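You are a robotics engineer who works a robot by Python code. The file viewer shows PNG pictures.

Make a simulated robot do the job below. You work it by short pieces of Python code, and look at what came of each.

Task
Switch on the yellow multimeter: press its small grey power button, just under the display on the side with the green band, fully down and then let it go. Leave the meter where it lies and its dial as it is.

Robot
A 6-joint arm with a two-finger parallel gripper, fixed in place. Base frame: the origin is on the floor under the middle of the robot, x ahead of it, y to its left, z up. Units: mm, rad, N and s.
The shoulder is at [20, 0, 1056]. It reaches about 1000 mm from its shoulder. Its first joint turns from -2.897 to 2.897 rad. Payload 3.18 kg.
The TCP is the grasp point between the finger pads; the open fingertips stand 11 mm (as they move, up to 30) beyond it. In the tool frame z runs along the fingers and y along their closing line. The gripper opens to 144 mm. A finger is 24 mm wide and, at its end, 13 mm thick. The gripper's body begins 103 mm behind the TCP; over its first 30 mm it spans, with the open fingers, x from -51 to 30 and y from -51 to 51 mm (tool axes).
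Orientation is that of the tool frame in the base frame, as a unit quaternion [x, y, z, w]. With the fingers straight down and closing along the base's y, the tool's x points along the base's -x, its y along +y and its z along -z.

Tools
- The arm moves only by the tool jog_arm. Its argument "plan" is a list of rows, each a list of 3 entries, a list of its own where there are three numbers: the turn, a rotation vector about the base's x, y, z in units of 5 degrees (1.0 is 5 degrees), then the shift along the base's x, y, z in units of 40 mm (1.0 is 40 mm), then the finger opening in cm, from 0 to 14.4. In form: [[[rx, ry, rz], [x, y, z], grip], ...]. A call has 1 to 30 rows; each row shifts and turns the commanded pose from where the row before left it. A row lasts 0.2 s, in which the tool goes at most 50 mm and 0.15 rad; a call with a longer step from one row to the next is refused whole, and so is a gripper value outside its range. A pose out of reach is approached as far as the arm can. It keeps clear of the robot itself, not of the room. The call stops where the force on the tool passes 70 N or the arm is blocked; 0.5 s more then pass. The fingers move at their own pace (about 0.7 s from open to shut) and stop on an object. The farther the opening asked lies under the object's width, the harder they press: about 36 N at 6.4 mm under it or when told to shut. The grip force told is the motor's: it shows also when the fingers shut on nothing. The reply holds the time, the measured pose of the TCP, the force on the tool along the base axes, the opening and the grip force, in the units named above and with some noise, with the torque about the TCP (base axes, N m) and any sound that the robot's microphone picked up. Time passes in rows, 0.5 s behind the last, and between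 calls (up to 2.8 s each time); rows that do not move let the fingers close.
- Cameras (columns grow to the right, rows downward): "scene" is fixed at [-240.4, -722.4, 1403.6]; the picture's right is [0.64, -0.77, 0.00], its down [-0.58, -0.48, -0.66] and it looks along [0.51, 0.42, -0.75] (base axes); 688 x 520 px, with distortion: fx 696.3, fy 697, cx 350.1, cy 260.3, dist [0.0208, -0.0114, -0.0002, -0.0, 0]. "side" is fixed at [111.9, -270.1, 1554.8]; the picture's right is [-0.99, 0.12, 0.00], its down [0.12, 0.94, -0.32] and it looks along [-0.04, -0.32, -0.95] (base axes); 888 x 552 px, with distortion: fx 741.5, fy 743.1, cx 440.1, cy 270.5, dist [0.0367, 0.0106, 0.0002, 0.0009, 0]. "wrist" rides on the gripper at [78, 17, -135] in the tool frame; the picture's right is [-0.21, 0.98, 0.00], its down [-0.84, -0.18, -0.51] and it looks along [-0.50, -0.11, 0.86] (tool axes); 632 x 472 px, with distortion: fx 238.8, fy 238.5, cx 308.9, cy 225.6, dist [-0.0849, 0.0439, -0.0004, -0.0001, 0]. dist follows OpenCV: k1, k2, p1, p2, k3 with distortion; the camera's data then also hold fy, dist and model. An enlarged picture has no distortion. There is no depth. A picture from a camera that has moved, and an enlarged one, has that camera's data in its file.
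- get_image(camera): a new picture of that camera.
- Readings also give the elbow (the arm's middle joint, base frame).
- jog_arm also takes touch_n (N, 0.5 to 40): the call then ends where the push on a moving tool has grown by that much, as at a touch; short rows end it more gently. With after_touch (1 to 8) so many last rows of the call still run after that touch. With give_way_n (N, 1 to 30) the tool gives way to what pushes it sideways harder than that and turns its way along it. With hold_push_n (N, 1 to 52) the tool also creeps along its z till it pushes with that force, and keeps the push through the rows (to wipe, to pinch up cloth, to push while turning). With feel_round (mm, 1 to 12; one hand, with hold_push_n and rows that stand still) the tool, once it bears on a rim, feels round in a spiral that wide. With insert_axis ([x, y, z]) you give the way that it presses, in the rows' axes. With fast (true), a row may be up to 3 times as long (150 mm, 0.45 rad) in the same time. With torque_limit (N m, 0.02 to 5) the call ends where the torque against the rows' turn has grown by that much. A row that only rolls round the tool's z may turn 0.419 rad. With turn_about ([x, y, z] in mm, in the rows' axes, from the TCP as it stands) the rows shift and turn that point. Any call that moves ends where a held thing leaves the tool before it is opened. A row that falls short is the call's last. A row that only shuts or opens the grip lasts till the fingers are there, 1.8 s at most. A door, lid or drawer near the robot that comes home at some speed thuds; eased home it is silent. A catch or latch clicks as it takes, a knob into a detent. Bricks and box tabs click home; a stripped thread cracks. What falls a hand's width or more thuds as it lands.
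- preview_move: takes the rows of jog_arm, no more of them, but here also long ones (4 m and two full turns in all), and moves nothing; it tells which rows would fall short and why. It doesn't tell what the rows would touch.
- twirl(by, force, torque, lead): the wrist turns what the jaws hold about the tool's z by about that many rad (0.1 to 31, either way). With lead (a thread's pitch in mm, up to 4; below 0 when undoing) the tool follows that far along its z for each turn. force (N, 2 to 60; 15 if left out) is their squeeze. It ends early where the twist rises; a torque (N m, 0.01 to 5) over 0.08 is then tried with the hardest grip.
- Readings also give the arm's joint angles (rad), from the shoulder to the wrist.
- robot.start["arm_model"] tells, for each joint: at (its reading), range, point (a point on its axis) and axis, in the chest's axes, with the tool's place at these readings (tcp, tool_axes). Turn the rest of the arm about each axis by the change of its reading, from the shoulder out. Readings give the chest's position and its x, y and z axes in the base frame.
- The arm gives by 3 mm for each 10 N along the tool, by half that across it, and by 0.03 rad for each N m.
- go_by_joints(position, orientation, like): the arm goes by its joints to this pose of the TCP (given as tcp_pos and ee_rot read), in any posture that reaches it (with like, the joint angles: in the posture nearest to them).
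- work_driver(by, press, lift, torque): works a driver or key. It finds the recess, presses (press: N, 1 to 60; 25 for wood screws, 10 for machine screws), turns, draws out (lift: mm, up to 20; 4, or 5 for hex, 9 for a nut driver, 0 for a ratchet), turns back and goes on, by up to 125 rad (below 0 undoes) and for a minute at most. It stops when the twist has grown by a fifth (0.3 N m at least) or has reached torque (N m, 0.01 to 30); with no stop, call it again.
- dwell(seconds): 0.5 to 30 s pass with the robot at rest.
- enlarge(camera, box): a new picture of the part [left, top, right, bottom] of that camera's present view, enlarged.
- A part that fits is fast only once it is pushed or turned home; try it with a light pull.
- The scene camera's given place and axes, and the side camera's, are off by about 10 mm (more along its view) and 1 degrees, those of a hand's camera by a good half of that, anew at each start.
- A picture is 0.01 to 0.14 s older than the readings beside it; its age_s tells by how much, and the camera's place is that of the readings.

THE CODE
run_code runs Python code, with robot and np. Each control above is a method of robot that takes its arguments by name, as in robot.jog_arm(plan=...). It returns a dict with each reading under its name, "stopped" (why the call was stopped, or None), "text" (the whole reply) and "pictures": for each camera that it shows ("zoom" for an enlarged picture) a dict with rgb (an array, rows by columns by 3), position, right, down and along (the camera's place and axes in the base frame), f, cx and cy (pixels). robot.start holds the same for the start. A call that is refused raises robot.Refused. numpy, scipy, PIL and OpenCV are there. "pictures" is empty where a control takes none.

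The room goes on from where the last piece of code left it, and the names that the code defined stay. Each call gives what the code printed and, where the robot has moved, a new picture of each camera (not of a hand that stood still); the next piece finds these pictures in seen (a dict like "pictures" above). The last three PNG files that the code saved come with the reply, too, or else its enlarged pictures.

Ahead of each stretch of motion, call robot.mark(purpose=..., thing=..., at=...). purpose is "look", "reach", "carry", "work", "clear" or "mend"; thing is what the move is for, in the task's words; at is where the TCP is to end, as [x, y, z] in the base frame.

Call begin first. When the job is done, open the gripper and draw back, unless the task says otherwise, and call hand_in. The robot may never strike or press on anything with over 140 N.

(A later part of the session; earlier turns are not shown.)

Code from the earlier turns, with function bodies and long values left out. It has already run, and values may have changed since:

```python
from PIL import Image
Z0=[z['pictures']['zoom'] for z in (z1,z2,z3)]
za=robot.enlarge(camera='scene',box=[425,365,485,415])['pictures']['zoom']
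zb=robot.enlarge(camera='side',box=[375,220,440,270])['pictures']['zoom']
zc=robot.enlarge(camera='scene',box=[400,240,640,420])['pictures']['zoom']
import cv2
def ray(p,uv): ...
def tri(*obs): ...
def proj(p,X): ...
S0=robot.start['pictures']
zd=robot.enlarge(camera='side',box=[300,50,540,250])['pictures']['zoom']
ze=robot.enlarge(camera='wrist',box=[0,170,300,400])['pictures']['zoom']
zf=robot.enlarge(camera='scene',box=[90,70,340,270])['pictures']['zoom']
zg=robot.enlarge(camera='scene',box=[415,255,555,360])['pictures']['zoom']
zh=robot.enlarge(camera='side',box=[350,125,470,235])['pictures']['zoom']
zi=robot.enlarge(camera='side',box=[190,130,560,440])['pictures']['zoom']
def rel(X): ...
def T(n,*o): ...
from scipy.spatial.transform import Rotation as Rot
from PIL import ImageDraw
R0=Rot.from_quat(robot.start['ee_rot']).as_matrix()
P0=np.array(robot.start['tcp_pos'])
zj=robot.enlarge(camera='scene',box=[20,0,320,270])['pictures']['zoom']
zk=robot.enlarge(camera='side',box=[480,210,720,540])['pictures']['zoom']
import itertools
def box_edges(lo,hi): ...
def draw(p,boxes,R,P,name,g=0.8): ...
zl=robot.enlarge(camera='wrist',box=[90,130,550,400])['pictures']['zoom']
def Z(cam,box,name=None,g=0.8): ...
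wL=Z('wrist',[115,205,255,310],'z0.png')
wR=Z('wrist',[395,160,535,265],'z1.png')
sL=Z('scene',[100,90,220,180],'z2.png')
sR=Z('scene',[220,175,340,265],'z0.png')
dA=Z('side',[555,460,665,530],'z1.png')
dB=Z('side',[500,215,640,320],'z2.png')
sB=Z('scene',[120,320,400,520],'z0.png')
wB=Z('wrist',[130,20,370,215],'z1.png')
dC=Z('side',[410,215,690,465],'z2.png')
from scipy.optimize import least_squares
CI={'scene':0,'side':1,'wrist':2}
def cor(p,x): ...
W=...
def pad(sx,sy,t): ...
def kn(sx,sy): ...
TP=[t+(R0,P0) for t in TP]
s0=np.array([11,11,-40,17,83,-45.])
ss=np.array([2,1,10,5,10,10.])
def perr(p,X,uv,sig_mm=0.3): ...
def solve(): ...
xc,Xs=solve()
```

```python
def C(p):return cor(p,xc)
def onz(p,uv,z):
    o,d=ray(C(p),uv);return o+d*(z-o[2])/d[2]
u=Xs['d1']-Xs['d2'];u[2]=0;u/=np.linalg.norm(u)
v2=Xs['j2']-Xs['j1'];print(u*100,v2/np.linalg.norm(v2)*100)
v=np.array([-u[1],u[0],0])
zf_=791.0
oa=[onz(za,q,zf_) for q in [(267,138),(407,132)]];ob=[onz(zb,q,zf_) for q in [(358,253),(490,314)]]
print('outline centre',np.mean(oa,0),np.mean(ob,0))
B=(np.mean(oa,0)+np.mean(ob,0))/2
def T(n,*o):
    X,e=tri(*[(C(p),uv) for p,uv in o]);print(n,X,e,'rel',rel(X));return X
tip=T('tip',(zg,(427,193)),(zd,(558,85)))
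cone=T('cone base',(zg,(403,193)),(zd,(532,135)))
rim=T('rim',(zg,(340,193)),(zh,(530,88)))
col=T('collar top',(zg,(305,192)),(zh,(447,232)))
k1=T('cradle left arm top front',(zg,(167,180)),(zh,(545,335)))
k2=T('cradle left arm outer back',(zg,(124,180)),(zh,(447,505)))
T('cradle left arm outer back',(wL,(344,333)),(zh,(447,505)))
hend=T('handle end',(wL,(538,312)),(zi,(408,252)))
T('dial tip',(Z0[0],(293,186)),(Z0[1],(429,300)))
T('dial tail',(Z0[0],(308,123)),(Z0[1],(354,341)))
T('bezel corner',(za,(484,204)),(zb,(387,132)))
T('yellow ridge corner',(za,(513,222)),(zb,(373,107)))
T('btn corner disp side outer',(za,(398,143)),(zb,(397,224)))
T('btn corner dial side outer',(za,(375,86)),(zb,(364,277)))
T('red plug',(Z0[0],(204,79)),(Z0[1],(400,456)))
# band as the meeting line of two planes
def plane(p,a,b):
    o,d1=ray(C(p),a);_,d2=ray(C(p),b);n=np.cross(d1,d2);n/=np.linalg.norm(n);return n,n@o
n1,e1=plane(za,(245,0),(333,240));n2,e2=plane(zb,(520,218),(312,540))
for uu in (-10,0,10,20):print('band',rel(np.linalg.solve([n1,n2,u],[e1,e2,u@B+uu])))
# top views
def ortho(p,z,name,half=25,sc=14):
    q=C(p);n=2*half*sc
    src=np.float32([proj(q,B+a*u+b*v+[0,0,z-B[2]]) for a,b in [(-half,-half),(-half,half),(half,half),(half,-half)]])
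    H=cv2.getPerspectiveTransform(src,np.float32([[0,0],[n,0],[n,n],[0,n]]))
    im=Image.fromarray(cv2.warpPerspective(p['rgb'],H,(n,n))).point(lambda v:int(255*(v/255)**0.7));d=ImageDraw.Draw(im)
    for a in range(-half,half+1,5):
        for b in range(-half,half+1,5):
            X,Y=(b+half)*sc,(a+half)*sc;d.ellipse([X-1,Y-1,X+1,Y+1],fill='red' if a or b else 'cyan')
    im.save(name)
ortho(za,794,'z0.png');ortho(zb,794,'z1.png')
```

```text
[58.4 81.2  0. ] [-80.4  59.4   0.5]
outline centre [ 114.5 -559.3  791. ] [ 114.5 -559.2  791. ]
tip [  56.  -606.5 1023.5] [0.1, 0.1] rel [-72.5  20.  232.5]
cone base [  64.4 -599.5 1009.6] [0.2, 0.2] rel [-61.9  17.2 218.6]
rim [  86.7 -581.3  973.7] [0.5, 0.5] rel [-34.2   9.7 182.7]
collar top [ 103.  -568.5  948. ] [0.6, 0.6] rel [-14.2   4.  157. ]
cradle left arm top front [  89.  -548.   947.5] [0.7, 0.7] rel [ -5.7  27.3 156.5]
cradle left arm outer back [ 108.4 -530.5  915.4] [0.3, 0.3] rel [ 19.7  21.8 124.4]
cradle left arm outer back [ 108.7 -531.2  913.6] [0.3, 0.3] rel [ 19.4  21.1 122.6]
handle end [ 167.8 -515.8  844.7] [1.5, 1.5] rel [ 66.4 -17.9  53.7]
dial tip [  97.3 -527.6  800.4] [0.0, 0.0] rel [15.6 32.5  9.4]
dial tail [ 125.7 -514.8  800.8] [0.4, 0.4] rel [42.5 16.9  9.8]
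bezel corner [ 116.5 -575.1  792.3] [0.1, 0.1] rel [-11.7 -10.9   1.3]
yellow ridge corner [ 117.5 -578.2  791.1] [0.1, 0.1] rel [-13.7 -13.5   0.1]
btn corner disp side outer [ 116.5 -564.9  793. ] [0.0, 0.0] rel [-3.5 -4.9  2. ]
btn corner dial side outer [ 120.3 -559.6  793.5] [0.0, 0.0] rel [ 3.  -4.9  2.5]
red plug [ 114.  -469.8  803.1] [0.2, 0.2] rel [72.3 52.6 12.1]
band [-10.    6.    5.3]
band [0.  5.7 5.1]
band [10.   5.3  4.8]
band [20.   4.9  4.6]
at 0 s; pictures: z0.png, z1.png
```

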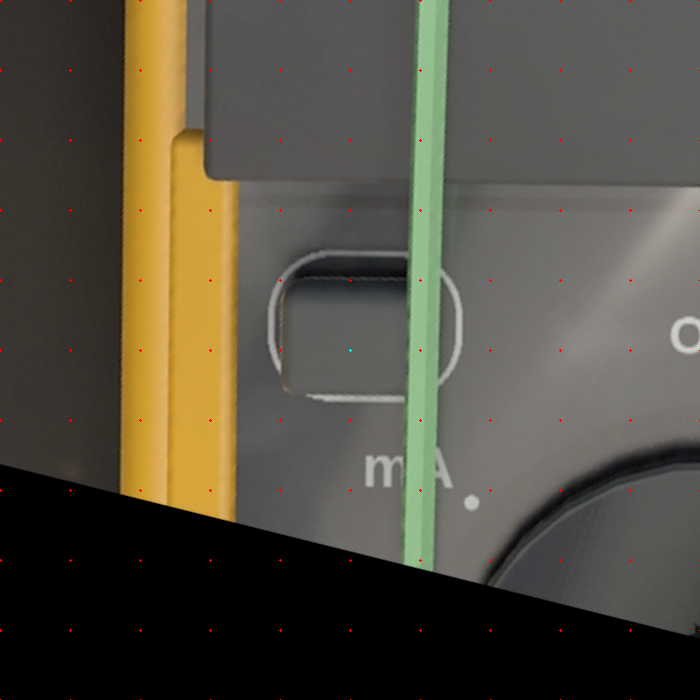

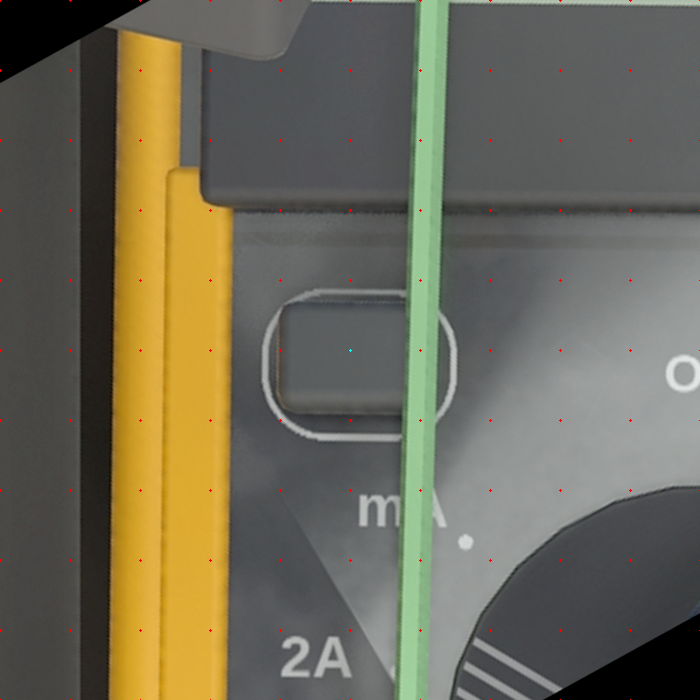

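```python
n3,e3=plane(wL,(440,140),(628,204))
for uu in (15,40,70):print('band',rel(np.linalg.solve([n3,n2,u],[e3,e2,u@B+uu])))
n4,e4=plane(wL,(175,43),(286,84));n5,e5=plane(Z0[1],(508,46),(420,186))
for uu in (-80,-50):print('band',rel(np.linalg.solve([n4,n5,u],[e4,e5,u@B+uu])))
ez=np.array([0,0,1.])
ax=(tip-hend);ax/=np.linalg.norm(ax);lat=np.cross(ax,ez);lat/=np.linalg.norm(lat)
if lat@v<0:lat=-lat
up=np.cross(lat,ax);up*=np.sign(up[2])
for k in (k1,k2):print([(k-col)@a for a in (ax,lat,up)])
def cyl(a,b,r,n=14):
    return np.array([a+(b-a)*t+r*(np.cos(f)*lat+np.sin(f)*up) for t in np.linspace(0,1,n) for f in np.linspace(0,6.28,24)])
crad=np.array([col+a*ax+l*lat+h*up for a in np.linspace(-48,0,9) for l,h in [(s*27,h) for s in(-1,1) for h in np.linspace(-22,5,6)]+[(l,-30) for l in np.linspace(-20,20,7)]+[(25,-27),(-25,-27)]])
OB=np.vstack([cyl(tip,cone,4.5,4),cyl(cone,rim,11.5),cyl(rim,col,19,6),cyl(col,col-12*ax,21.5,3),cyl(col,hend,17),cyl(hend,hend-60*ax,12,6),crad])
for p,nm in((zi,'z0.png'),(zg,'z1.png')):
    im=Image.fromarray(p['rgb']).point(lambda v:int(255*(v/255)**0.7));d=ImageDraw.Draw(im);q=C(p)
    for X in OB:d.point(tuple(proj(q,X)),fill='red')
    im.save(nm)
HB={'tips':((-12,-14,-25),(12,14,30)),'links':((-16,-28,-103),(16,28,-20)),'body':((-30,-51,-170),(30,51,-103)),'box':((-53,-24,-175),(-30,24,-110)),'flange':((-45,-45,-230),(45,45,-170)),'wrist':((-70,-70,-320),(70,70,-215)),'cam':((30,-8,-178),(105,42,-122))}
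def Rof(th,ph,ps):
    th,ph,ps=np.radians([th,ph,ps])
    h=np.cos(ph)*v+np.sin(ph)*u
    z=-(np.sin(th)*h+np.cos(th)*ez);x=np.cos(th)*h-np.sin(th)*ez;y=np.cross(z,x)
    return np.array([x,y,z]).T@Rot.from_rotvec([0,0,ps]).as_matrix()
def clear(R,P,pts=None):
    L=((OB if pts is None else pts)-P)@R
    return {n:round(float(np.linalg.norm(np.maximum(np.maximum(np.array(lo)-L,L-np.array(hi)),0),axis=1).min())) for n,(lo,hi) in HB.items()}
def low(R,r=3.):
    d=R.T@-ez;return np.array([np.sign(d[0])*(12-r),np.sign(d[1])*(13-r),30-r])+r*d
for th in (35,40,45):
  for ph in (0,15,30,40):
    for ps in (-20,0,20,40):
        R=Rof(th,ph,ps);P=B-1*v-R@low(R)
        cz=min((P+R@np.array(c))[2] for c in itertools.product(*zip(*HB['cam'])))
        print(th,ph,ps,clear(R,P),'camz',round(cz),'down in tool',100*R.T@-ez,'y',100*np.array([R[:,1]@u,R[:,1]@v]))
```

```text
band [15.   4.7  2.9]
band [40.   3.6  1.6]
band [70.   2.3  0. ]
band [-80.    7.8   3.3]
band [-50.    7.3   4.1]
[np.float64(-1.6891773238552183), np.float64(24.724908801093196), np.float64(1.2853214296118918)]
[np.float64(-43.03898049459341), np.float64(26.10620623472849), np.float64(1.406269105031622)]
35 0 -20 {'tips': 32, 'links': 9, 'body': 0, 'box': 0, 'flange': 33, 'wrist': 46, 'cam': 65} camz 858 down in tool [53.9 19.6 81.9] y [94. 28.]
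35 0 0 {'tips': 29, 'links': 10, 'body': 9, 'box': 0, 'flange': 42, 'wrist': 51, 'cam': 72} camz 861 down in tool [57.4  0.  81.9] y [100.   0.]
35 0 20 {'tips': 22, 'links': 7, 'body': 11, 'box': 0, 'flange': 45, 'wrist': 60, 'cam': 71} camz 865 down in tool [ 53.9 -19.6  81.9] y [ 94. -28.]
35 0 40 {'tips': 28, 'links': 0, 'body': 2, 'box': 0, 'flange': 41, 'wrist': 59, 'cam': 58} camz 875 down in tool [ 43.9 -36.9  81.9] y [ 76.6 -52.7]
35 15 -20 {'tips': 29, 'links': 7, 'body': 4, 'box': 0, 'flange': 41, 'wrist': 59, 'cam': 69} camz 858 down in tool [53.9 19.6 81.9] y [98.   2.7]
35 15 0 {'tips': 17, 'links': 3, 'body': 15, 'box': 0, 'flange': 50, 'wrist': 67, 'cam': 75} camz 861 down in tool [57.4 -0.  81.9] y [ 96.6 -25.9]
35 15 20 {'tips': 20, 'links': 1, 'body': 10, 'box': 0, 'flange': 54, 'wrist': 75, 'cam': 67} camz 865 down in tool [ 53.9 -19.6  81.9] y [ 83.5 -51.4]
35 15 40 {'tips': 25, 'links': 0, 'body': 2, 'box': 0, 'flange': 49, 'wrist': 74, 'cam': 56} camz 875 down in tool [ 43.9 -36.9  81.9] y [ 60.4 -70.7]
35 30 -20 {'tips': 25, 'links': 6, 'body': 10, 'box': 1, 'flange': 49, 'wrist': 72, 'cam': 71} camz 858 down in tool [53.9 19.6 81.9] y [ 95.4 -22.7]
35 30 0 {'tips': 22, 'links': 1, 'body': 12, 'box': 2, 'flange': 57, 'wrist': 82, 'cam': 71} camz 861 down in tool [57.4  0.  81.9] y [ 86.6 -50. ]
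35 30 20 {'tips': 19, 'links': 0, 'body': 9, 'box': 1, 'flange': 57, 'wrist': 87, 'cam': 66} camz 865 down in tool [ 53.9 -19.6  81.9] y [ 67.4 -71.2]
35 30 40 {'tips': 20, 'links': 0, 'body': 4, 'box': 0, 'flange': 55, 'wrist': 85, 'cam': 57} camz 875 down in tool [ 43.9 -36.9  81.9] y [ 40.  -83.9]
35 40 -20 {'tips': 23, 'links': 3, 'body': 10, 'box': 3, 'flange': 54, 'wrist': 80, 'cam': 69} camz 858 down in tool [53.9 19.6 81.9] y [ 90.  -38.9]
35 40 0 {'tips': 28, 'links': 3, 'body': 12, 'box': 4, 'flange': 59, 'wrist': 90, 'cam': 70} camz 861 down in tool [57.4  0.  81.9] y [ 76.6 -64.3]
35 40 20 {'tips': 17, 'links': 0, 'body': 10, 'box': 5, 'flange': 61, 'wrist': 91, 'cam': 63} camz 865 down in tool [ 53.9 -19.6  81.9] y [ 54.  -81.9]
35 40 40 {'tips': 18, 'links': 0, 'body': 6, 'box': 2, 'flange': 57, 'wrist': 89, 'cam': 55} camz 875 down in tool [ 43.9 -36.9  81.9] y [ 24.8 -89.6]
40 0 -20 {'tips': 36, 'links': 16, 'body': 10, 'box': 2, 'flange': 47, 'wrist': 60, 'cam': 77} camz 843 down in tool [60.4 22.  76.6] y [94.  26.2]
40 0 0 {'tips': 32, 'links': 19, 'body': 21, 'box': 6, 'flange': 57, 'wrist': 69, 'cam': 83} camz 846 down in tool [64.3  0.  76.6] y [100.  -0.]
40 0 20 {'tips': 26, 'links': 11, 'body': 22, 'box': 8, 'flange': 60, 'wrist': 77, 'cam': 81} camz 851 down in tool [ 60.4 -22.   76.6] y [ 94.  -26.2]
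40 0 40 {'tips': 30, 'links': 6, 'body': 10, 'box': 3, 'flange': 54, 'wrist': 75, 'cam': 67} camz 862 down in tool [ 49.2 -41.3  76.6] y [ 76.6 -49.2]
40 15 -20 {'tips': 31, 'links': 14, 'body': 15, 'box': 6, 'flange': 55, 'wrist': 74, 'cam': 80} camz 843 down in tool [60.4 22.  76.6] y [97.5  1. ]
40 15 0 {'tips': 20, 'links': 8, 'body': 26, 'box': 12, 'flange': 64, 'wrist': 85, 'cam': 84} camz 846 down in tool [64.3 -0.  76.6] y [ 96.6 -25.9]
40 15 20 {'tips': 22, 'links': 5, 'body': 20, 'box': 10, 'flange': 63, 'wrist': 93, 'cam': 77} camz 851 down in tool [ 60.4 -22.   76.6] y [ 84.  -49.6]
40 15 40 {'tips': 27, 'links': 8, 'body': 11, 'box': 7, 'flange': 60, 'wrist': 90, 'cam': 65} camz 862 down in tool [ 49.2 -41.3  76.6] y [ 61.2 -67.4]
40 30 -20 {'tips': 27, 'links': 13, 'body': 21, 'box': 9, 'flange': 63, 'wrist': 89, 'cam': 81} camz 843 down in tool [60.4 22.  76.6] y [ 94.5 -24.3]
40 30 0 {'tips': 31, 'links': 13, 'body': 22, 'box': 13, 'flange': 67, 'wrist': 99, 'cam': 82} camz 846 down in tool [64.3  0.  76.6] y [ 86.6 -50. ]
40 30 20 {'tips': 19, 'links': 0, 'body': 19, 'box': 12, 'flange': 68, 'wrist': 100, 'cam': 75} camz 851 down in tool [ 60.4 -22.   76.6] y [ 68.3 -69.7]
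40 30 40 {'tips': 22, 'links': 3, 'body': 13, 'box': 9, 'flange': 64, 'wrist': 97, 'cam': 65} camz 862 down in tool [ 49.2 -41.3  76.6] y [ 41.7 -80.9]
40 40 -20 {'tips': 24, 'links': 7, 'body': 20, 'box': 11, 'flange': 66, 'wrist': 98, 'cam': 80} camz 843 down in tool [60.4 22.  76.6] y [ 88.8 -40.3]
40 40 0 {'tips': 28, 'links': 8, 'body': 21, 'box': 15, 'flange': 70, 'wrist': 104, 'cam': 78} camz 846 down in tool [64.3  0.  76.6] y [ 76.6 -64.3]
40 40 20 {'tips': 17, 'links': 0, 'body': 18, 'box': 14, 'flange': 72, 'wrist': 105, 'cam': 69} camz 851 down in tool [ 60.4 -22.   76.6] y [ 55.1 -80.5]
40 40 40 {'tips': 18, 'links': 0, 'body': 14, 'box': 11, 'flange': 68, 'wrist': 101, 'cam': 61} camz 862 down in tool [ 49.2 -41.3  76.6] y [ 27. -87.]
45 0 -20 {'tips': 39, 'links': 24, 'body': 21, 'box': 15, 'flange': 62, 'wrist': 76, 'cam': 88} camz 828 down in tool [66.4 24.2 70.7] y [94.  24.2]
45 0 0 {'tips': 35, 'links': 24, 'body': 32, 'box': 18, 'flange': 72, 'wrist': 87, 'cam': 93} camz 831 down in tool [70.7  0.  70.7] y [100.  -0.]
45 0 20 {'tips': 29, 'links': 15, 'body': 32, 'box': 20, 'flange': 72, 'wrist': 95, 'cam': 89} camz 836 down in tool [ 66.4 -24.2  70.7] y [ 94.  -24.2]
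45 0 40 {'tips': 33, 'links': 12, 'body': 20, 'box': 15, 'flange': 67, 'wrist': 91, 'cam': 76} camz 848 down in tool [ 54.2 -45.5  70.7] y [ 76.6 -45.5]
45 15 -20 {'tips': 34, 'links': 22, 'body': 27, 'box': 20, 'flange': 70, 'wrist': 91, 'cam': 90} camz 828 down in tool [66.4 24.2 70.7] y [97. -1.]
45 15 0 {'tips': 37, 'links': 24, 'body': 36, 'box': 25, 'flange': 76, 'wrist': 103, 'cam': 93} camz 831 down in tool [70.7  0.  70.7] y [ 96.6 -25.9]
45 15 20 {'tips': 24, 'links': 10, 'body': 30, 'box': 21, 'flange': 75, 'wrist': 107, 'cam': 88} camz 836 down in tool [ 66.4 -24.2  70.7] y [ 84.5 -47.7]
45 15 40 {'tips': 30, 'links': 14, 'body': 20, 'box': 20, 'flange': 70, 'wrist': 103, 'cam': 74} camz 848 down in tool [ 54.2 -45.5  70.7] y [ 62.2 -63.7]
45 30 -20 {'tips': 28, 'links': 17, 'body': 32, 'box': 21, 'flange': 74, 'wrist': 107, 'cam': 90} camz 828 down in tool [66.4 24.2 70.7] y [ 93.5 -26. ]
45 30 0 {'tips': 24, 'links': 9, 'body': 32, 'box': 25, 'flange': 79, 'wrist': 113, 'cam': 91} camz 831 down in tool [70.7  0.  70.7] y [ 86.6 -50. ]
45 30 20 {'tips': 20, 'links': 2, 'body': 27, 'box': 23, 'flange': 80, 'wrist': 114, 'cam': 81} camz 836 down in tool [ 66.4 -24.2  70.7] y [ 69.3 -67.9]
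45 30 40 {'tips': 24, 'links': 8, 'body': 21, 'box': 22, 'flange': 75, 'wrist': 110, 'cam': 72} camz 848 down in tool [ 54.2 -45.5  70.7] y [ 43.6 -77.7]
45 40 -20 {'tips': 25, 'links': 11, 'body': 30, 'box': 22, 'flange': 77, 'wrist': 112, 'cam': 90} camz 828 down in tool [66.4 24.2 70.7] y [ 87.5 -41.9]
45 40 0 {'tips': 21, 'links': 3, 'body': 31, 'box': 25, 'flange': 83, 'wrist': 117, 'cam': 82} camz 831 down in tool [70.7  0.  70.7] y [ 76.6 -64.3]
45 40 20 {'tips': 17, 'links': 0, 'body': 27, 'box': 24, 'flange': 83, 'wrist': 118, 'cam': 74} camz 836 down in tool [ 66.4 -24.2  70.7] y [ 56.4 -78.9]
45 40 40 {'tips': 19, 'links': 3, 'body': 22, 'box': 23, 'flange': 79, 'wrist': 114, 'cam': 66} camz 848 down in tool [ 54.2 -45.5  70.7] y [ 29.5 -84.1]
at 0 s; pictures: z0.png, z1.png
```

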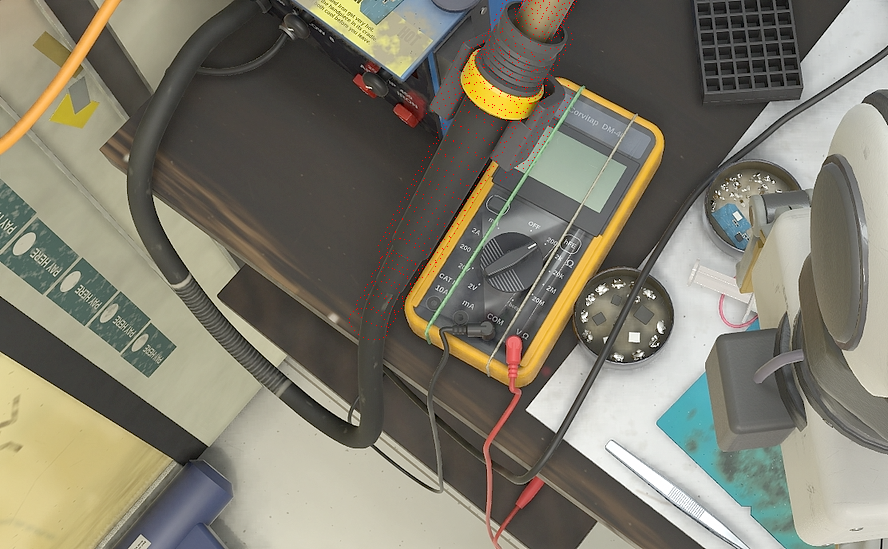

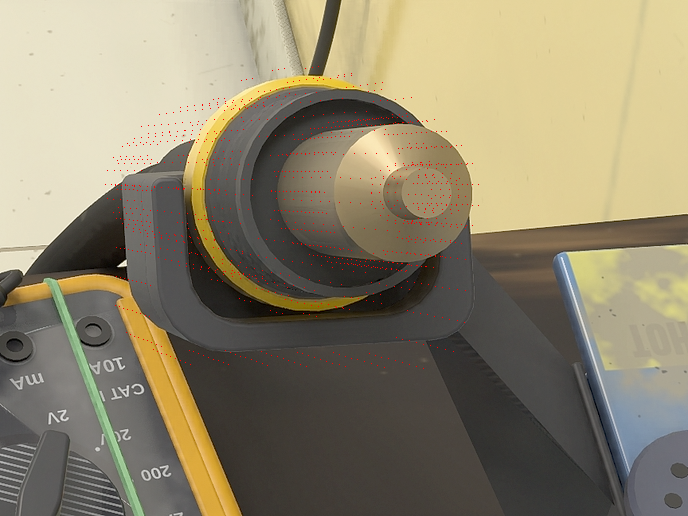

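```python
RG=Rof(45,2,16)
BT=B+ez*2.7
Lp=low(RG);print(Lp,Rot.from_matrix(RG).as_quat()*100)
Pc=BT-1.0*v-RG@Lp
Ph=Pc+ez*11+v*5
print('contact',Pc,'hover',Ph,clear(RG,Pc),clear(RG,Ph))
rv=Rot.from_matrix(RG@R0.T).as_rotvec();print(np.degrees(np.linalg.norm(rv)))
N=17
def sm(t):t=np.clip(t,0,1);return t*t*(3-2*t)
ctrl=Ph-RG[:,2]*130
poses=[(R0,P0)]
for i in range(1,N+1):
    s=sm(i/N);P=(1-s)**2*P0+2*s*(1-s)*ctrl+s*s*Ph
    R=Rot.from_rotvec(rv*sm(i/(N-5))).as_matrix()@R0
    poses.append((R,P))
    cz=min((P+R@np.array(c))[2] for c in itertools.product(*zip(*HB['cam'])))
    print(i,P,min(clear(R,P).values()),round(cz))
def rows(poses,g):
    return [[(np.degrees(Rot.from_matrix(b[0]@a[0].T).as_rotvec())/5).tolist(),((b[1]-a[1])/40).tolist(),g] for a,b in zip(poses,poses[1:])]
plan=rows(poses,0)
print(robot.preview_move(plan=plan)['text'])
am=robot.start['arm_model']
def fk(q):
    R=np.eye(3);t=np.zeros(3);pts=[]
    for a,p,d in zip(am['axis'],am['point'],np.array(q)-am['at']):
        p=np.array(p);pts.append(R@p+t+[0,0,1056]);Ri=Rot.from_rotvec(np.array(a)*d).as_matrix()
        t=t+R@(p-Ri@p);R=R@Ri
    return R@np.array(am['tool_axes']).T,R@am['tcp']+t+[0,0,1056],pts
q=np.array(am['at'])
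for R,P in poses[::2]+poses[-1:]:
    q=least_squares(lambda q:np.r_[fk(q)[1]-P,300*Rot.from_matrix(fk(q)[0]@R.T).as_rotvec(),q[2]],q).x
    print(np.round(q,2).tolist(),fk(q)[2][3],fk(q)[2][5])
```

```text
[ 11.  -10.6  29.1] [41.7 82.4 -7.2 37.6]
contact [ 111.  -547.4  823.9] hover [ 106.9 -544.5  834.9] {'tips': 26, 'links': 13, 'body': 33, 'box': 21, 'flange': 74, 'wrist': 96, 'cam': 90} {'tips': 23, 'links': 11, 'body': 38, 'box': 27, 'flange': 82, 'wrist': 103, 'cam': 95}
68.99047991602221
1 [   4.6 -361.2 1002.3] 185 1122
2 [   6.4 -368.4  997.9] 176 1113
3 [   9.3 -379.5  991. ] 163 1098
4 [  13.3 -393.5  981.9] 146 1079
5 [  18.5 -409.5  971. ] 126 1056
6 [  24.7 -426.7  958.6] 106 1029
7 [  32.1 -444.3  944.9] 86 1001
8 [  40.4 -461.6  930.5] 67 973
9 [  49.5 -478.   915.6] 48 946
10 [  59.1 -493.   900.7] 33 922
11 [  68.8 -506.4  886.2] 26 902
12 [  78.4 -517.8  872.6] 23 886
13 [  87.4 -527.3  860.3] 20 874
14 [  95.2 -534.7  849.9] 19 863
15 [ 101.4 -540.1  841.9] 14 855
16 [ 105.5 -543.4  836.7] 12 850
17 [ 106.9 -544.5  834.9] 11 848
every row is in reach
[1.62, 0.08, -0.0, 2.15, -0.0, 0.91, -1.62] [  16.9  -69.2 1445.2] [   4.  -358.7 1269.8]
[1.65, 0.1, -0.0, 2.14, 0.08, 0.89, -1.63] [  13.7  -78.9 1443.3] [  -9.3 -364.9 1263.4]
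[1.73, 0.17, 0.0, 2.13, 0.28, 0.83, -1.69] [   3.6 -103.4 1437.2] [ -39.7 -376.8 1242.1]
[1.8, 0.26, -0.0, 2.14, 0.6, 0.76, -1.8] [ -12.1 -136.2 1425.7] [ -70.9 -384.7 1203.2]
[1.84, 0.38, 0.0, 2.17, 0.99, 0.7, -1.98] [ -28.4 -173.7 1407.8] [ -87.7 -386.8 1151.3]
[1.84, 0.5, 0.0, 2.19, 1.38, 0.69, -2.19] [ -37.7 -213.3 1383.8] [ -85.5 -389.8 1098.7]
[1.79, 0.6, -0.0, 2.17, 1.6, 0.7, -2.31] [ -35.5 -247.2 1359.5] [ -70.4 -402.8 1060.6]
[1.74, 0.67, -0.0, 2.12, 1.68, 0.68, -2.36] [ -27.4 -270.1 1340.8] [ -53.6 -419.7 1038. ]
[1.72, 0.71, -0.0, 2.09, 1.72, 0.67, -2.38] [ -21.8 -282.2 1329.6] [ -43.3 -428.3 1024.8]
[1.71, 0.71, -0.0, 2.09, 1.73, 0.67, -2.38] [ -20.9 -283.9 1328.1] [ -41.9 -429.4 1022.9]
at 0 s; pictures: scene, wrist, side
```

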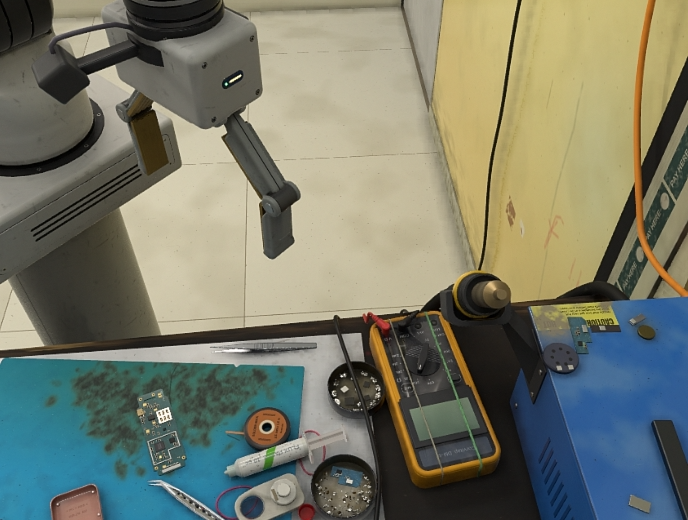

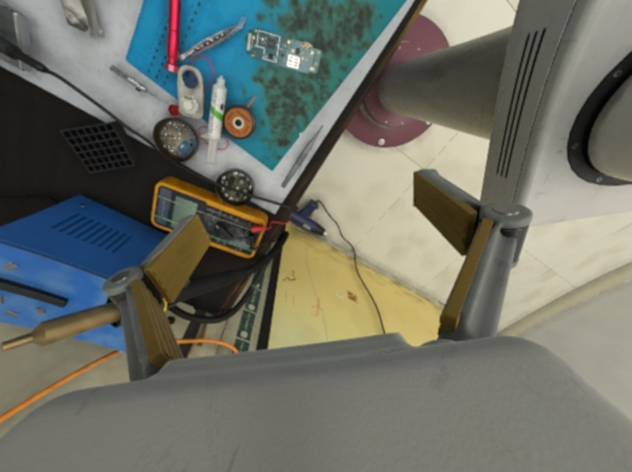

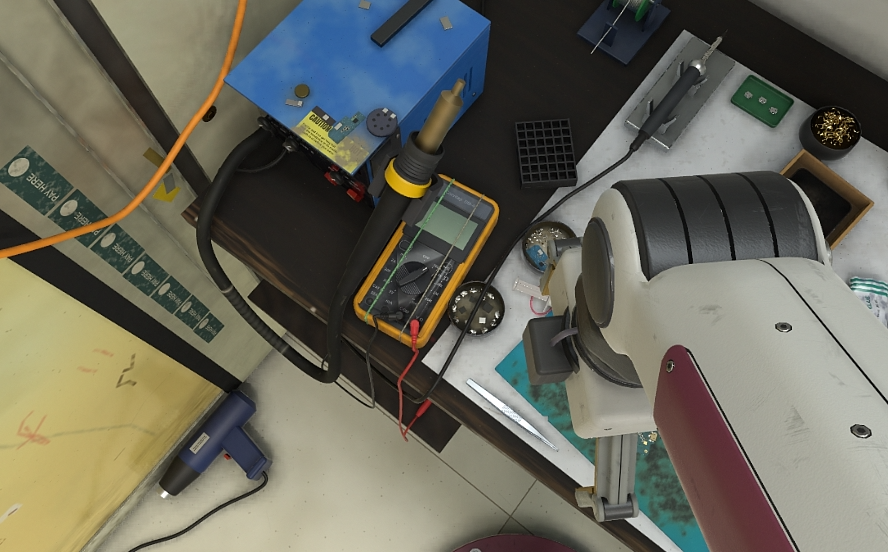

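```python
N=20
poses=[(R0,P0)]
for i in range(1,N+1):
    s=sm(i/N);P=(1-s)**2*P0+2*s*(1-s)*ctrl+s*s*Ph
    poses.append((Rot.from_rotvec(rv*sm(i/(N-5))).as_matrix()@R0,P))
print([min(clear(*p).values()) for p in poses])
robot.mark(purpose='reach',thing='power button of the yellow multimeter',at=Ph.round(1).tolist())
r1=robot.jog_arm(plan=rows(poses,0));print(r1['text'])
R1=Rot.from_quat(r1['ee_rot']).as_matrix();P1=np.array(r1['tcp_pos'])
print(P1-Ph,np.degrees(Rot.from_matrix(R1@RG.T).as_rotvec()))
w=robot.get_image(camera='wrist')['pictures']['wrist'];w['cam']='wrist'
c=proj(C(w),BT+ez*6);print(c)
w1=Z('wrist',[int(c[0]-52),int(c[1]-32),int(c[0]+52),int(c[1]+46)],'z0.png')
s1=Z('scene',[400,340,500,415],'z1.png')
d1=Z('side',[365,215,485,290],'z2.png')
```

```text
[187, 185, 179, 169, 157, 141, 125, 108, 91, 74, 57, 42, 31, 27, 24, 22, 19, 17, 14, 12, 11]
clock: 4.4
tcp_pos: [107.4, -544.1, 834.7]
ee_rot: [0.417, 0.825, -0.073, 0.375]
force: [-0.3, 0.4, -0.7]
wrist_torque: [-0.03, 0.03, 0.0]
finger_gap: 0.0
finger_force: 25.7
joint angles: [1.712, 0.714, 0.0, 2.093, 1.73, 0.668, -2.386]
elbow: [-20.2, -282.0, 1329.0]
joints allow a turn about the tool's z of: [5.411, -0.524]
chest position: [-0.1, 0.2, 1056.0]
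chest axes: [[1.0, 0.0, 0.0], [0.0, 1.0, 0.0], [0.0, 0.0, 1.0]]
[ 0.5  0.4 -0.2] [-0.1  0.2  0. ]
[287. 185.]
at 4 s; pictures: scene, wrist, side, z0.png, z1.png, z2.png
```

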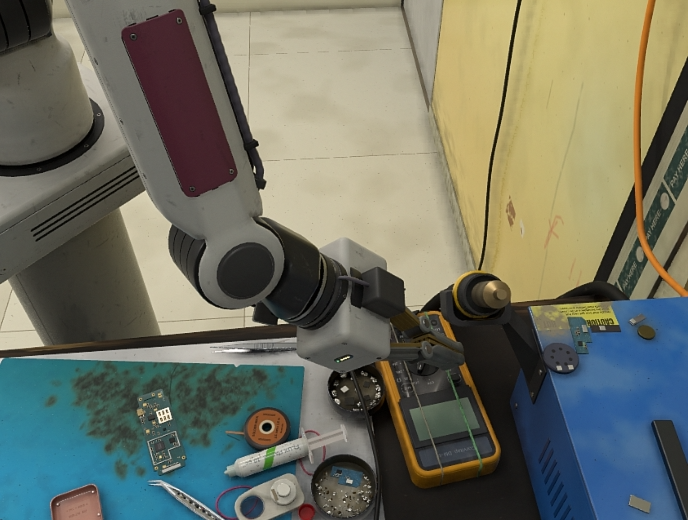

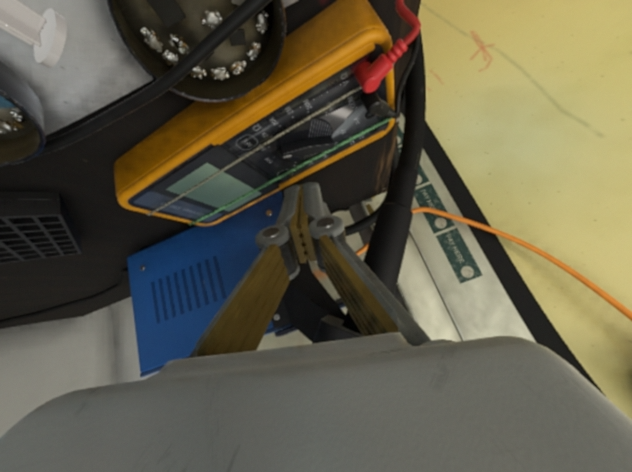

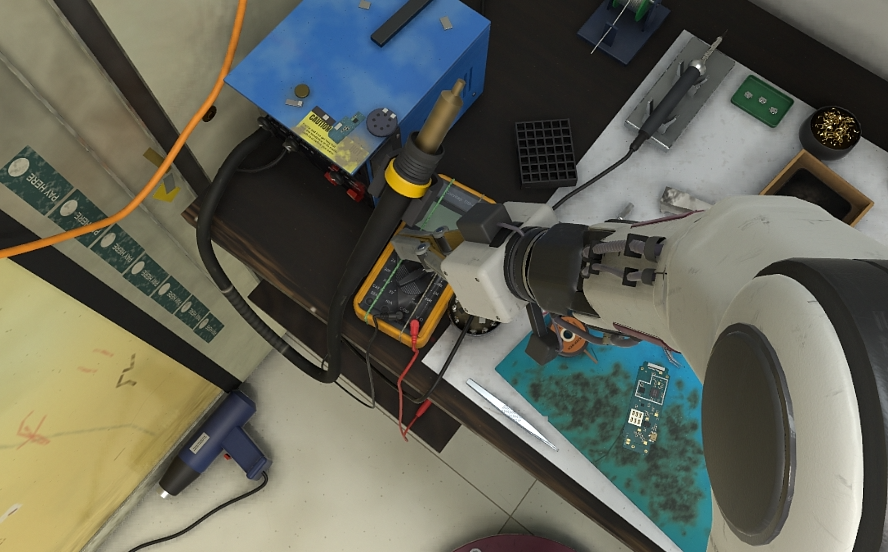

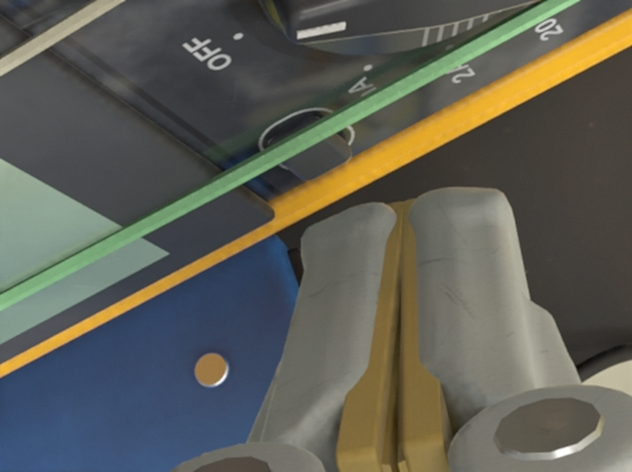

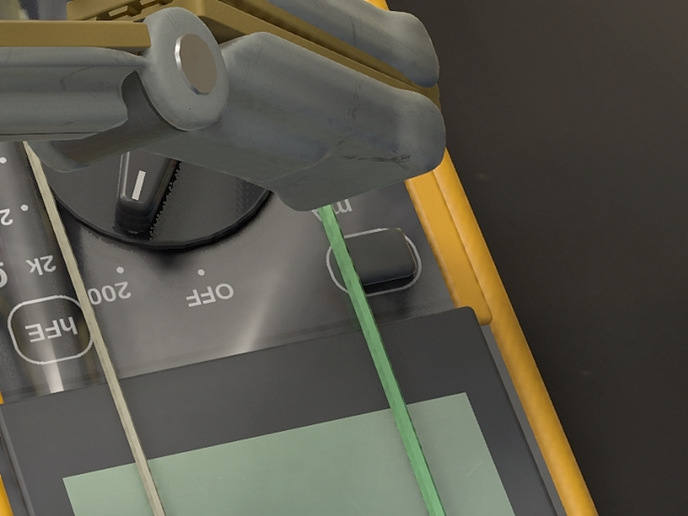

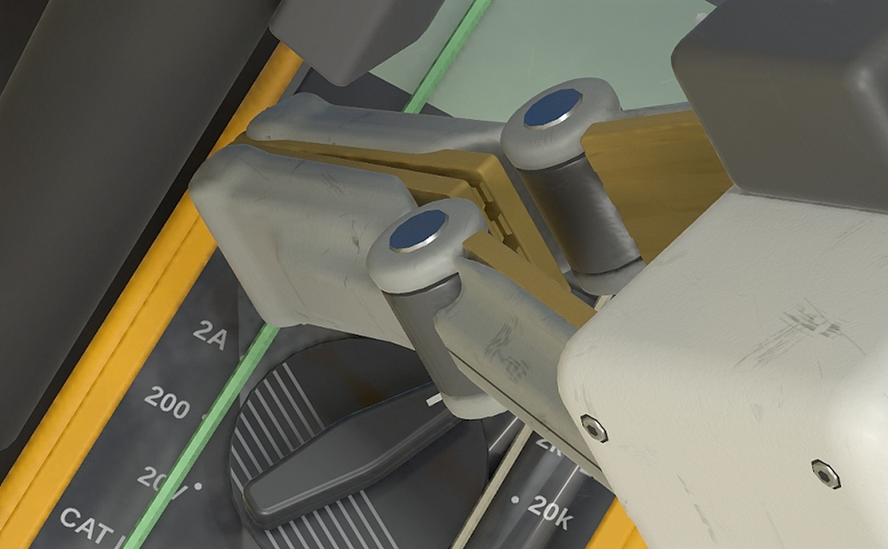

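```python
W['off'].append((w1,(238,36)));W['mA'].append((w1,(368,68)))
W['d3']=[(za,(475,331)),(s1,(466,393)),(w1,(168,254))]
s0=np.r_[s0[:6],13.5,-30,29.5];ss=np.r_[ss[:6],3,3,1.5]
def kc(sx,sy): return lambda s:np.array([sx*s[3],sy*s[6],s[7]])
def pc(sx): return lambda s:np.array([sx*(s[0]-0.4),0,s[8]-0.4])
TP+=[t+(R1,P1) for t in [(kc(-1,-1),s1,(197,63)),(kc(-1,-1),d1,(552,107)),(kc(-1,1),d1,(418,229)),(kc(1,1),w1,(549,423)),(pc(1),w1,(402,202)),(pc(-1),s1,(437,91)),(pc(-1),d1,(237,138))]]
xc,Xs=solve()
zf_=(Xs['off'][2]+Xs['mA'][2])/2
oa=[onz(za,q,zf_) for q in [(267,138),(407,132)]];ob=[onz(zb,q,zf_) for q in [(358,253),(490,314)]]
B=(np.mean(oa,0)+np.mean(ob,0))/2;print('B',B,np.mean(oa,0)-np.mean(ob,0))
cn=T('finger corner',(s1,(303,208)),(w1,(306,231)));print('in tool',R1.T@(cn-P1))
T('btn corner',(za,(375,86)),(zb,(364,277)),(w1,(351,158)))
T('btn corner',(za,(398,143)),(zb,(397,224)),(w1,(307,181)))
T('bezel',(za,(484,204)),(zb,(387,132)),(w1,(273,215)))
for p,nm in((w1,'z0.png'),(s1,'z1.png'),(d1,'z2.png')):
    q=C(p);draw(q,[((-12,-13,15),(12,13,30),'red')],R1,P1,nm,0.7)
    im=Image.open(nm);d=ImageDraw.Draw(im)
    d.polygon([tuple(proj(q,B+a*u+b*v+2.7*ez)) for a,b in[(-3.5,-5),(-3.5,5),(3.5,5),(3.5,-5)]],outline='cyan')
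    d.line([tuple(proj(q,cn)),tuple(proj(q,np.r_[cn[:2],B[2]+2.7]))],fill='yellow');im.save(nm)
```

```text
cost 71.8154567654037 189 81
[[-10.84   0.12 -14.23   0.19   0.41  -0.73]
 [ -3.12  -1.85   8.67  -0.28  -0.08  -0.23]
 [  1.54   5.75   6.46   0.29   0.33  -0.1 ]]
[ 11.86   9.44 -48.15  13.22  85.62 -51.04  13.49 -35.72  25.91]
paper [ 114.9 -439.4  760.9] [0.6 0.4 1. ]
mat [  38.6 -421.5  763.7] [0.6 0.5 1.1]
notch [ -10.2 -365.7  763.2] [0.6 0.5 1.2]
chip [  44.1 -475.   767.3] [0.5 0.4 1. ]
chip2 [ -30.9 -544.8  768.6] [0.4 0.5 1. ]
spool [ -44.1 -446.7  776.9] [0.6 0.5 1.3]
sim [ -99.9 -353.5  768. ] [0.6 0.6 1.5]
off [  99.4 -543.2  789.3] [0.4 0.4 0.5]
mA [ 119.  -547.1  789.2] [0.4 0.4 0.5]
d1 [  56.4 -548.6  791.6] [0.5 0.5 0.8]
d2 [  36.  -577.   791.7] [0.4 0.5 0.8]
tip [  57.1 -608.4 1024.7] [0.4 0.4 0.5]
st [ 161.5 -598.9  898.4] [0.5 0.4 0.6]
screw [ 113.  -641.6  888.1] [0.4 0.5 0.7]
j1 [ 162.3 -504.4  789.7] [0.6 0.4 0.8]
j2 [ 147.4 -493.3  789.7] [0.6 0.4 0.8]
dtip [ 100.1 -530.   799. ] [0.5 0.5 0.8]
d3 [ 106.5 -585.7  791.5] [0.4 0.5 0.5]
[-0.8  0.7 -0.4  1.  -0.2  0.4 -0.   0.2  0.4  0.6  0.3 -0.1 -1.  -0.1
 -1.4 -0.1 -0.9  0.4  0.4  0.3  0.8 -0.1  0.6  0.6  1.5 -0.2  0.7  1.
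 -0.8  0.  -0.2  0.1 -0.1  0.3 -0.2  0.  -0.1  0.2  0.4 -1.  -0.  -0.7
  0.3 -1.4 -0.3 -0.3 -0.  -0.6  0.2 -1.   1.   0.  -0.4 -0.5  0.7 -0.2
  0.7 -0.2  0.5  0.   0.8 -0.5  0.5 -0.   0.3 -0.5  0.1  0.5 -0.5  1.3
 -0.8  0.7 -1.6  0.5 -1.2 -1.1  0.2 -0.1  0.1  0.1 -0.1  0.1 -0.1  0.4
 -0.5  0.2  0.2  0.1  0.3  0.5 -0.2  0.3  0.1 -0.3 -0.1 -0.5  0.3 -0.5
  0.1  0.1 -0.  -0.2 -0.1 -0.  -0.4 -1.2 -0.7 -1.3  2.5  0.4  0.7  1.4
  1.  -1.9  0.6 -1.9 -1.4  0.9 -1.6  2.2 -0.5 -0.6 -1.2 -1.4  1.8  2.1
  1.3 -0.8 -3.2 -2.4  0.   1.3  0.5  0.7 -0.  -0.3  0.8 -0.8 -0.5 -0.5
  0.3  0.1  0.1 -1.5  0.3  0.3  0.5  0.5  0.9  0.3 -0.3 -0.  -0.5  0.3
 -0.3  1.6  0.8  1.4  0.1  2.5 -1.   1.4]
B [ 117.7 -562.   789.2] [-0.1 -0.2  0. ]
finger corner [ 107.1 -553.8  808.3] [0.1, 0.1] rel [ 0.5 13.5 19.1]
in tool [ 11.9 -11.5  22.7]
btn corner [ 123.6 -562.4  791.7] [0.1, 0.0, 0.2] rel [ 3.2 -5.   2.5]
btn corner [ 119.7 -567.8  791.5] [0.2, 0.1, 0.2] rel [-3.5 -5.   2.3]
bezel [ 119.8 -578.1  790.3] [0.1, 0.1, 0.0] rel [-11.8 -11.1   1. ]
at 4 s; pictures: z0.png, z1.png, z2.png
```

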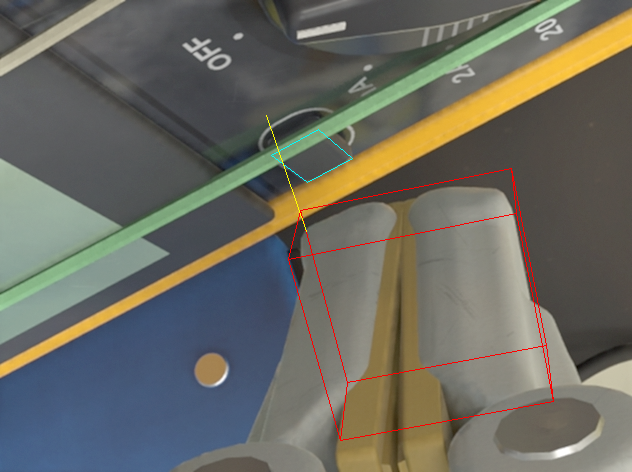

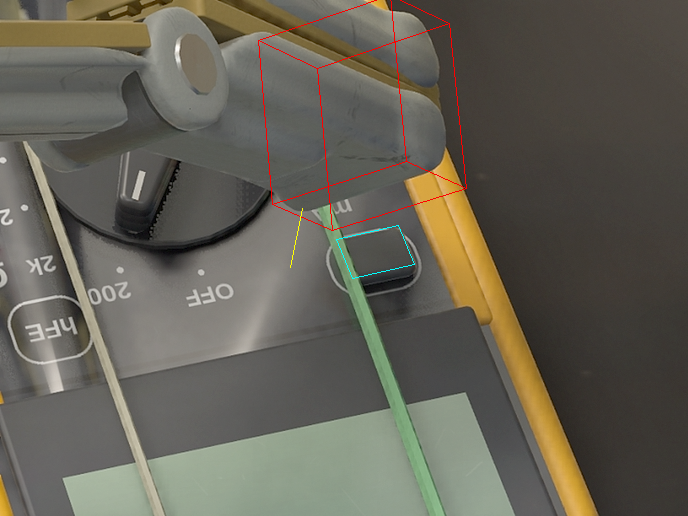

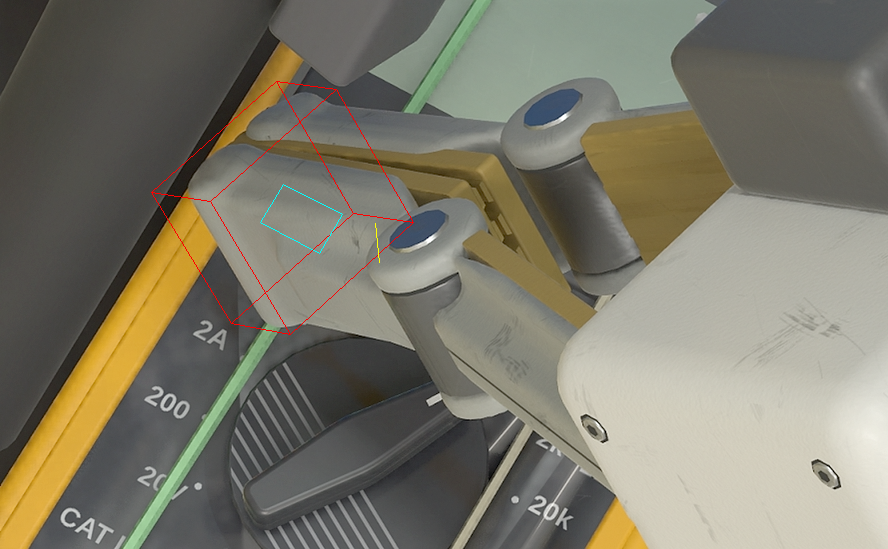

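```python
OB=OB+np.array([2.3,-2.5,0])
dlt=-1.6*u-14.0*v-13.4*ez
P2c=Ph+dlt
print(clear(RG,P2c),clear(RG,P2c-6*ez))
robot.mark(purpose='reach',thing='power button of the yellow multimeter',at=P2c.round(1).tolist())
ps=[(RG,Ph+dlt*sm(i/5)) for i in range(6)]
r2=robot.jog_arm(plan=rows(ps,0),touch_n=4);print(r2['text'])
R2=Rot.from_quat(r2['ee_rot']).as_matrix();P2=np.array(r2['tcp_pos']);print(P2-P1-dlt)
Lc=R1.T@(cn-P1);print('corner',rel(P2+R2@Lc))
w2=Z('wrist',[245,145,349,223],'z0.png',0.7)
s2=Z('scene',[400,340,500,415],'z1.png',0.7)
d2=Z('side',[365,215,485,290],'z2.png',0.7)
```

```text
{'tips': 25, 'links': 12, 'body': 28, 'box': 16, 'flange': 68, 'wrist': 90, 'cam': 85} {'tips': 29, 'links': 15, 'body': 28, 'box': 16, 'flange': 66, 'wrist': 90, 'cam': 86}
clock: 6.1
tcp_pos: [117.5, -555.4, 821.6]
ee_rot: [0.417, 0.825, -0.073, 0.375]
force: [1.1, -0.3, -0.3]
wrist_torque: [0.02, -0.04, 0.0]
finger_gap: 0.0
finger_force: 27.0
joint angles: [1.686, 0.756, 0.0, 2.059, 1.768, 0.661, -2.405]
elbow: [-15.0, -296.7, 1315.1]
joints allow a turn about the tool's z of: [5.411, -0.524]
chest position: [-0.1, 0.2, 1056.0]
chest axes: [[1.0, 0.0, 0.0], [0.0, 1.0, 0.0], [0.0, 0.0, 1.0]]
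[-0.3 -1.8  0.3]
corner [-2.8 -1.3  6. ]
at 6 s; pictures: scene, wrist, side, z0.png, z1.png, z2.png
```

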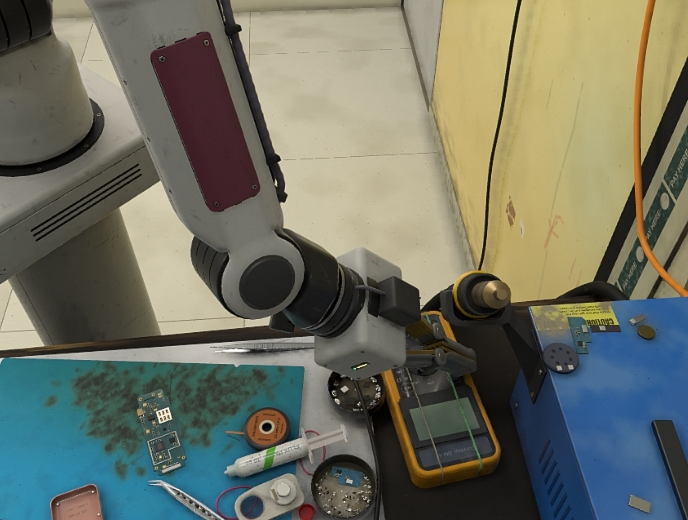

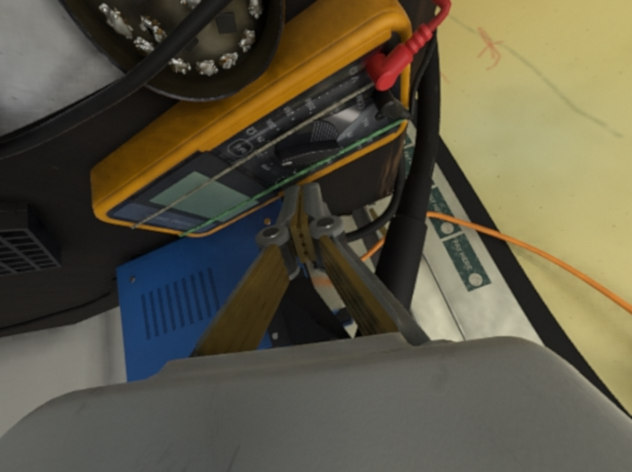

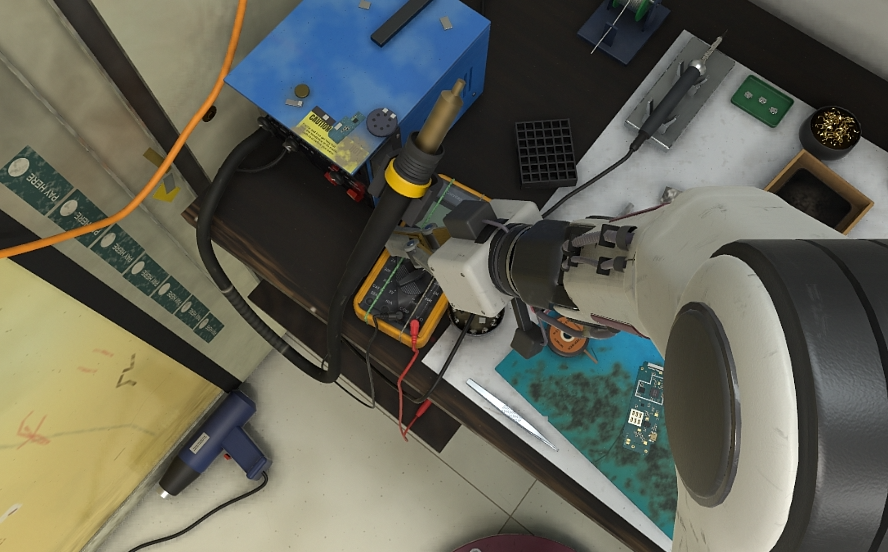

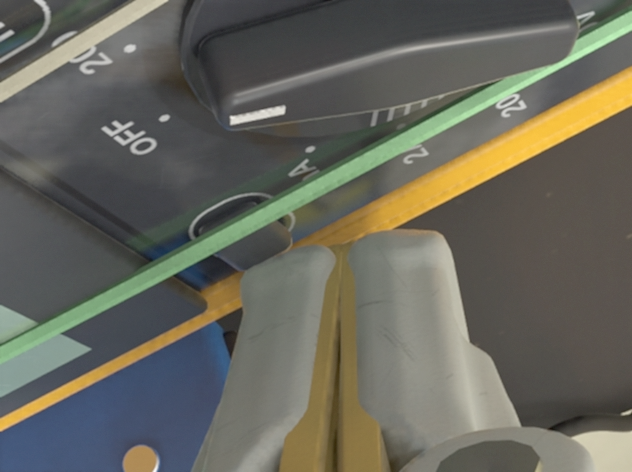

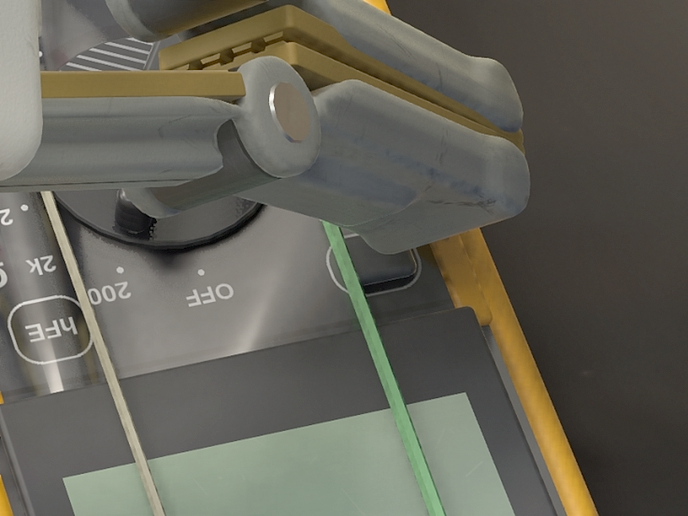

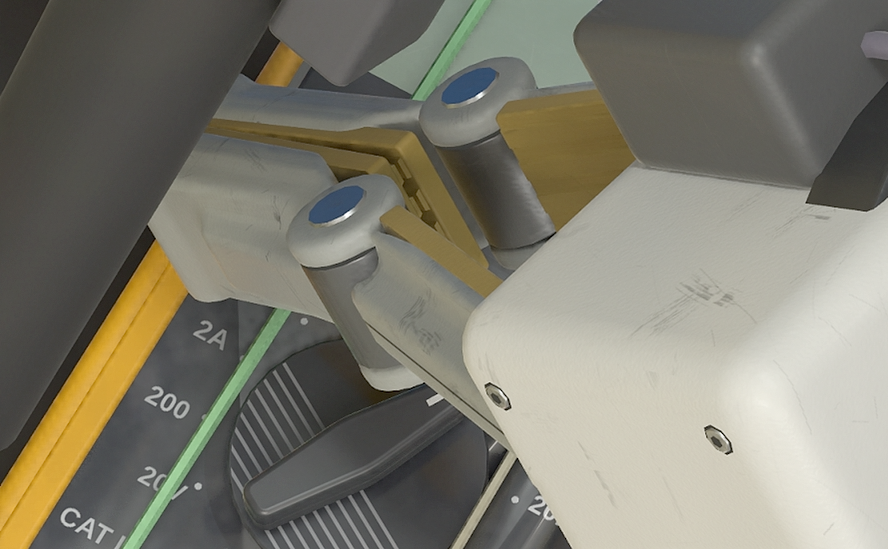

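```python
ka=T('cap1',(s1,(197,63)),(d1,(552,107)));kb=T('cap2',(s2,(289,111)),(d2,(469,87)))
print(kb-ka,dlt,P2-P1,'corner',rel(cn+kb-ka))
q=C(w2)
o=least_squares(lambda t:np.concatenate([proj(q,Xs[n]-t)-uv for n,uv in[('off',(164,118)),('mA',(309,149)),('d3',(91,350))]]+[proj(C(s2),P2+R2@(R1.T@(ka-P1))+t)-(289,111),proj(C(d2),P2+R2@(R1.T@(ka-P1))+t)-(469,87)]),np.zeros(3))
print(o.x,o.fun,rel(P2+R2@Lc+o.x))
```

```text
cap1 [  82.2 -545.4  866.7] [0.1, 0.1] rel [-7.3 38.5 77.4]
cap2 [  92.5 -555.4  852.6] [0.0, 0.0] rel [-9.3 24.3 63.4]
[ 10.4  -9.9 -14. ] [ 10.4  -9.5 -13.4] [ 10.1 -11.3 -13.1] corner [-1.5 -0.7  5. ]
[-0.4  1.  -0.8] [-2.1  0.6 -1.7  0.7 -2.9 -0.1 -0.1  3.8  4.5 -2.9] [-2.2 -0.4  5.1]
at 6 s; pictures: none, as the robot has not moved
```

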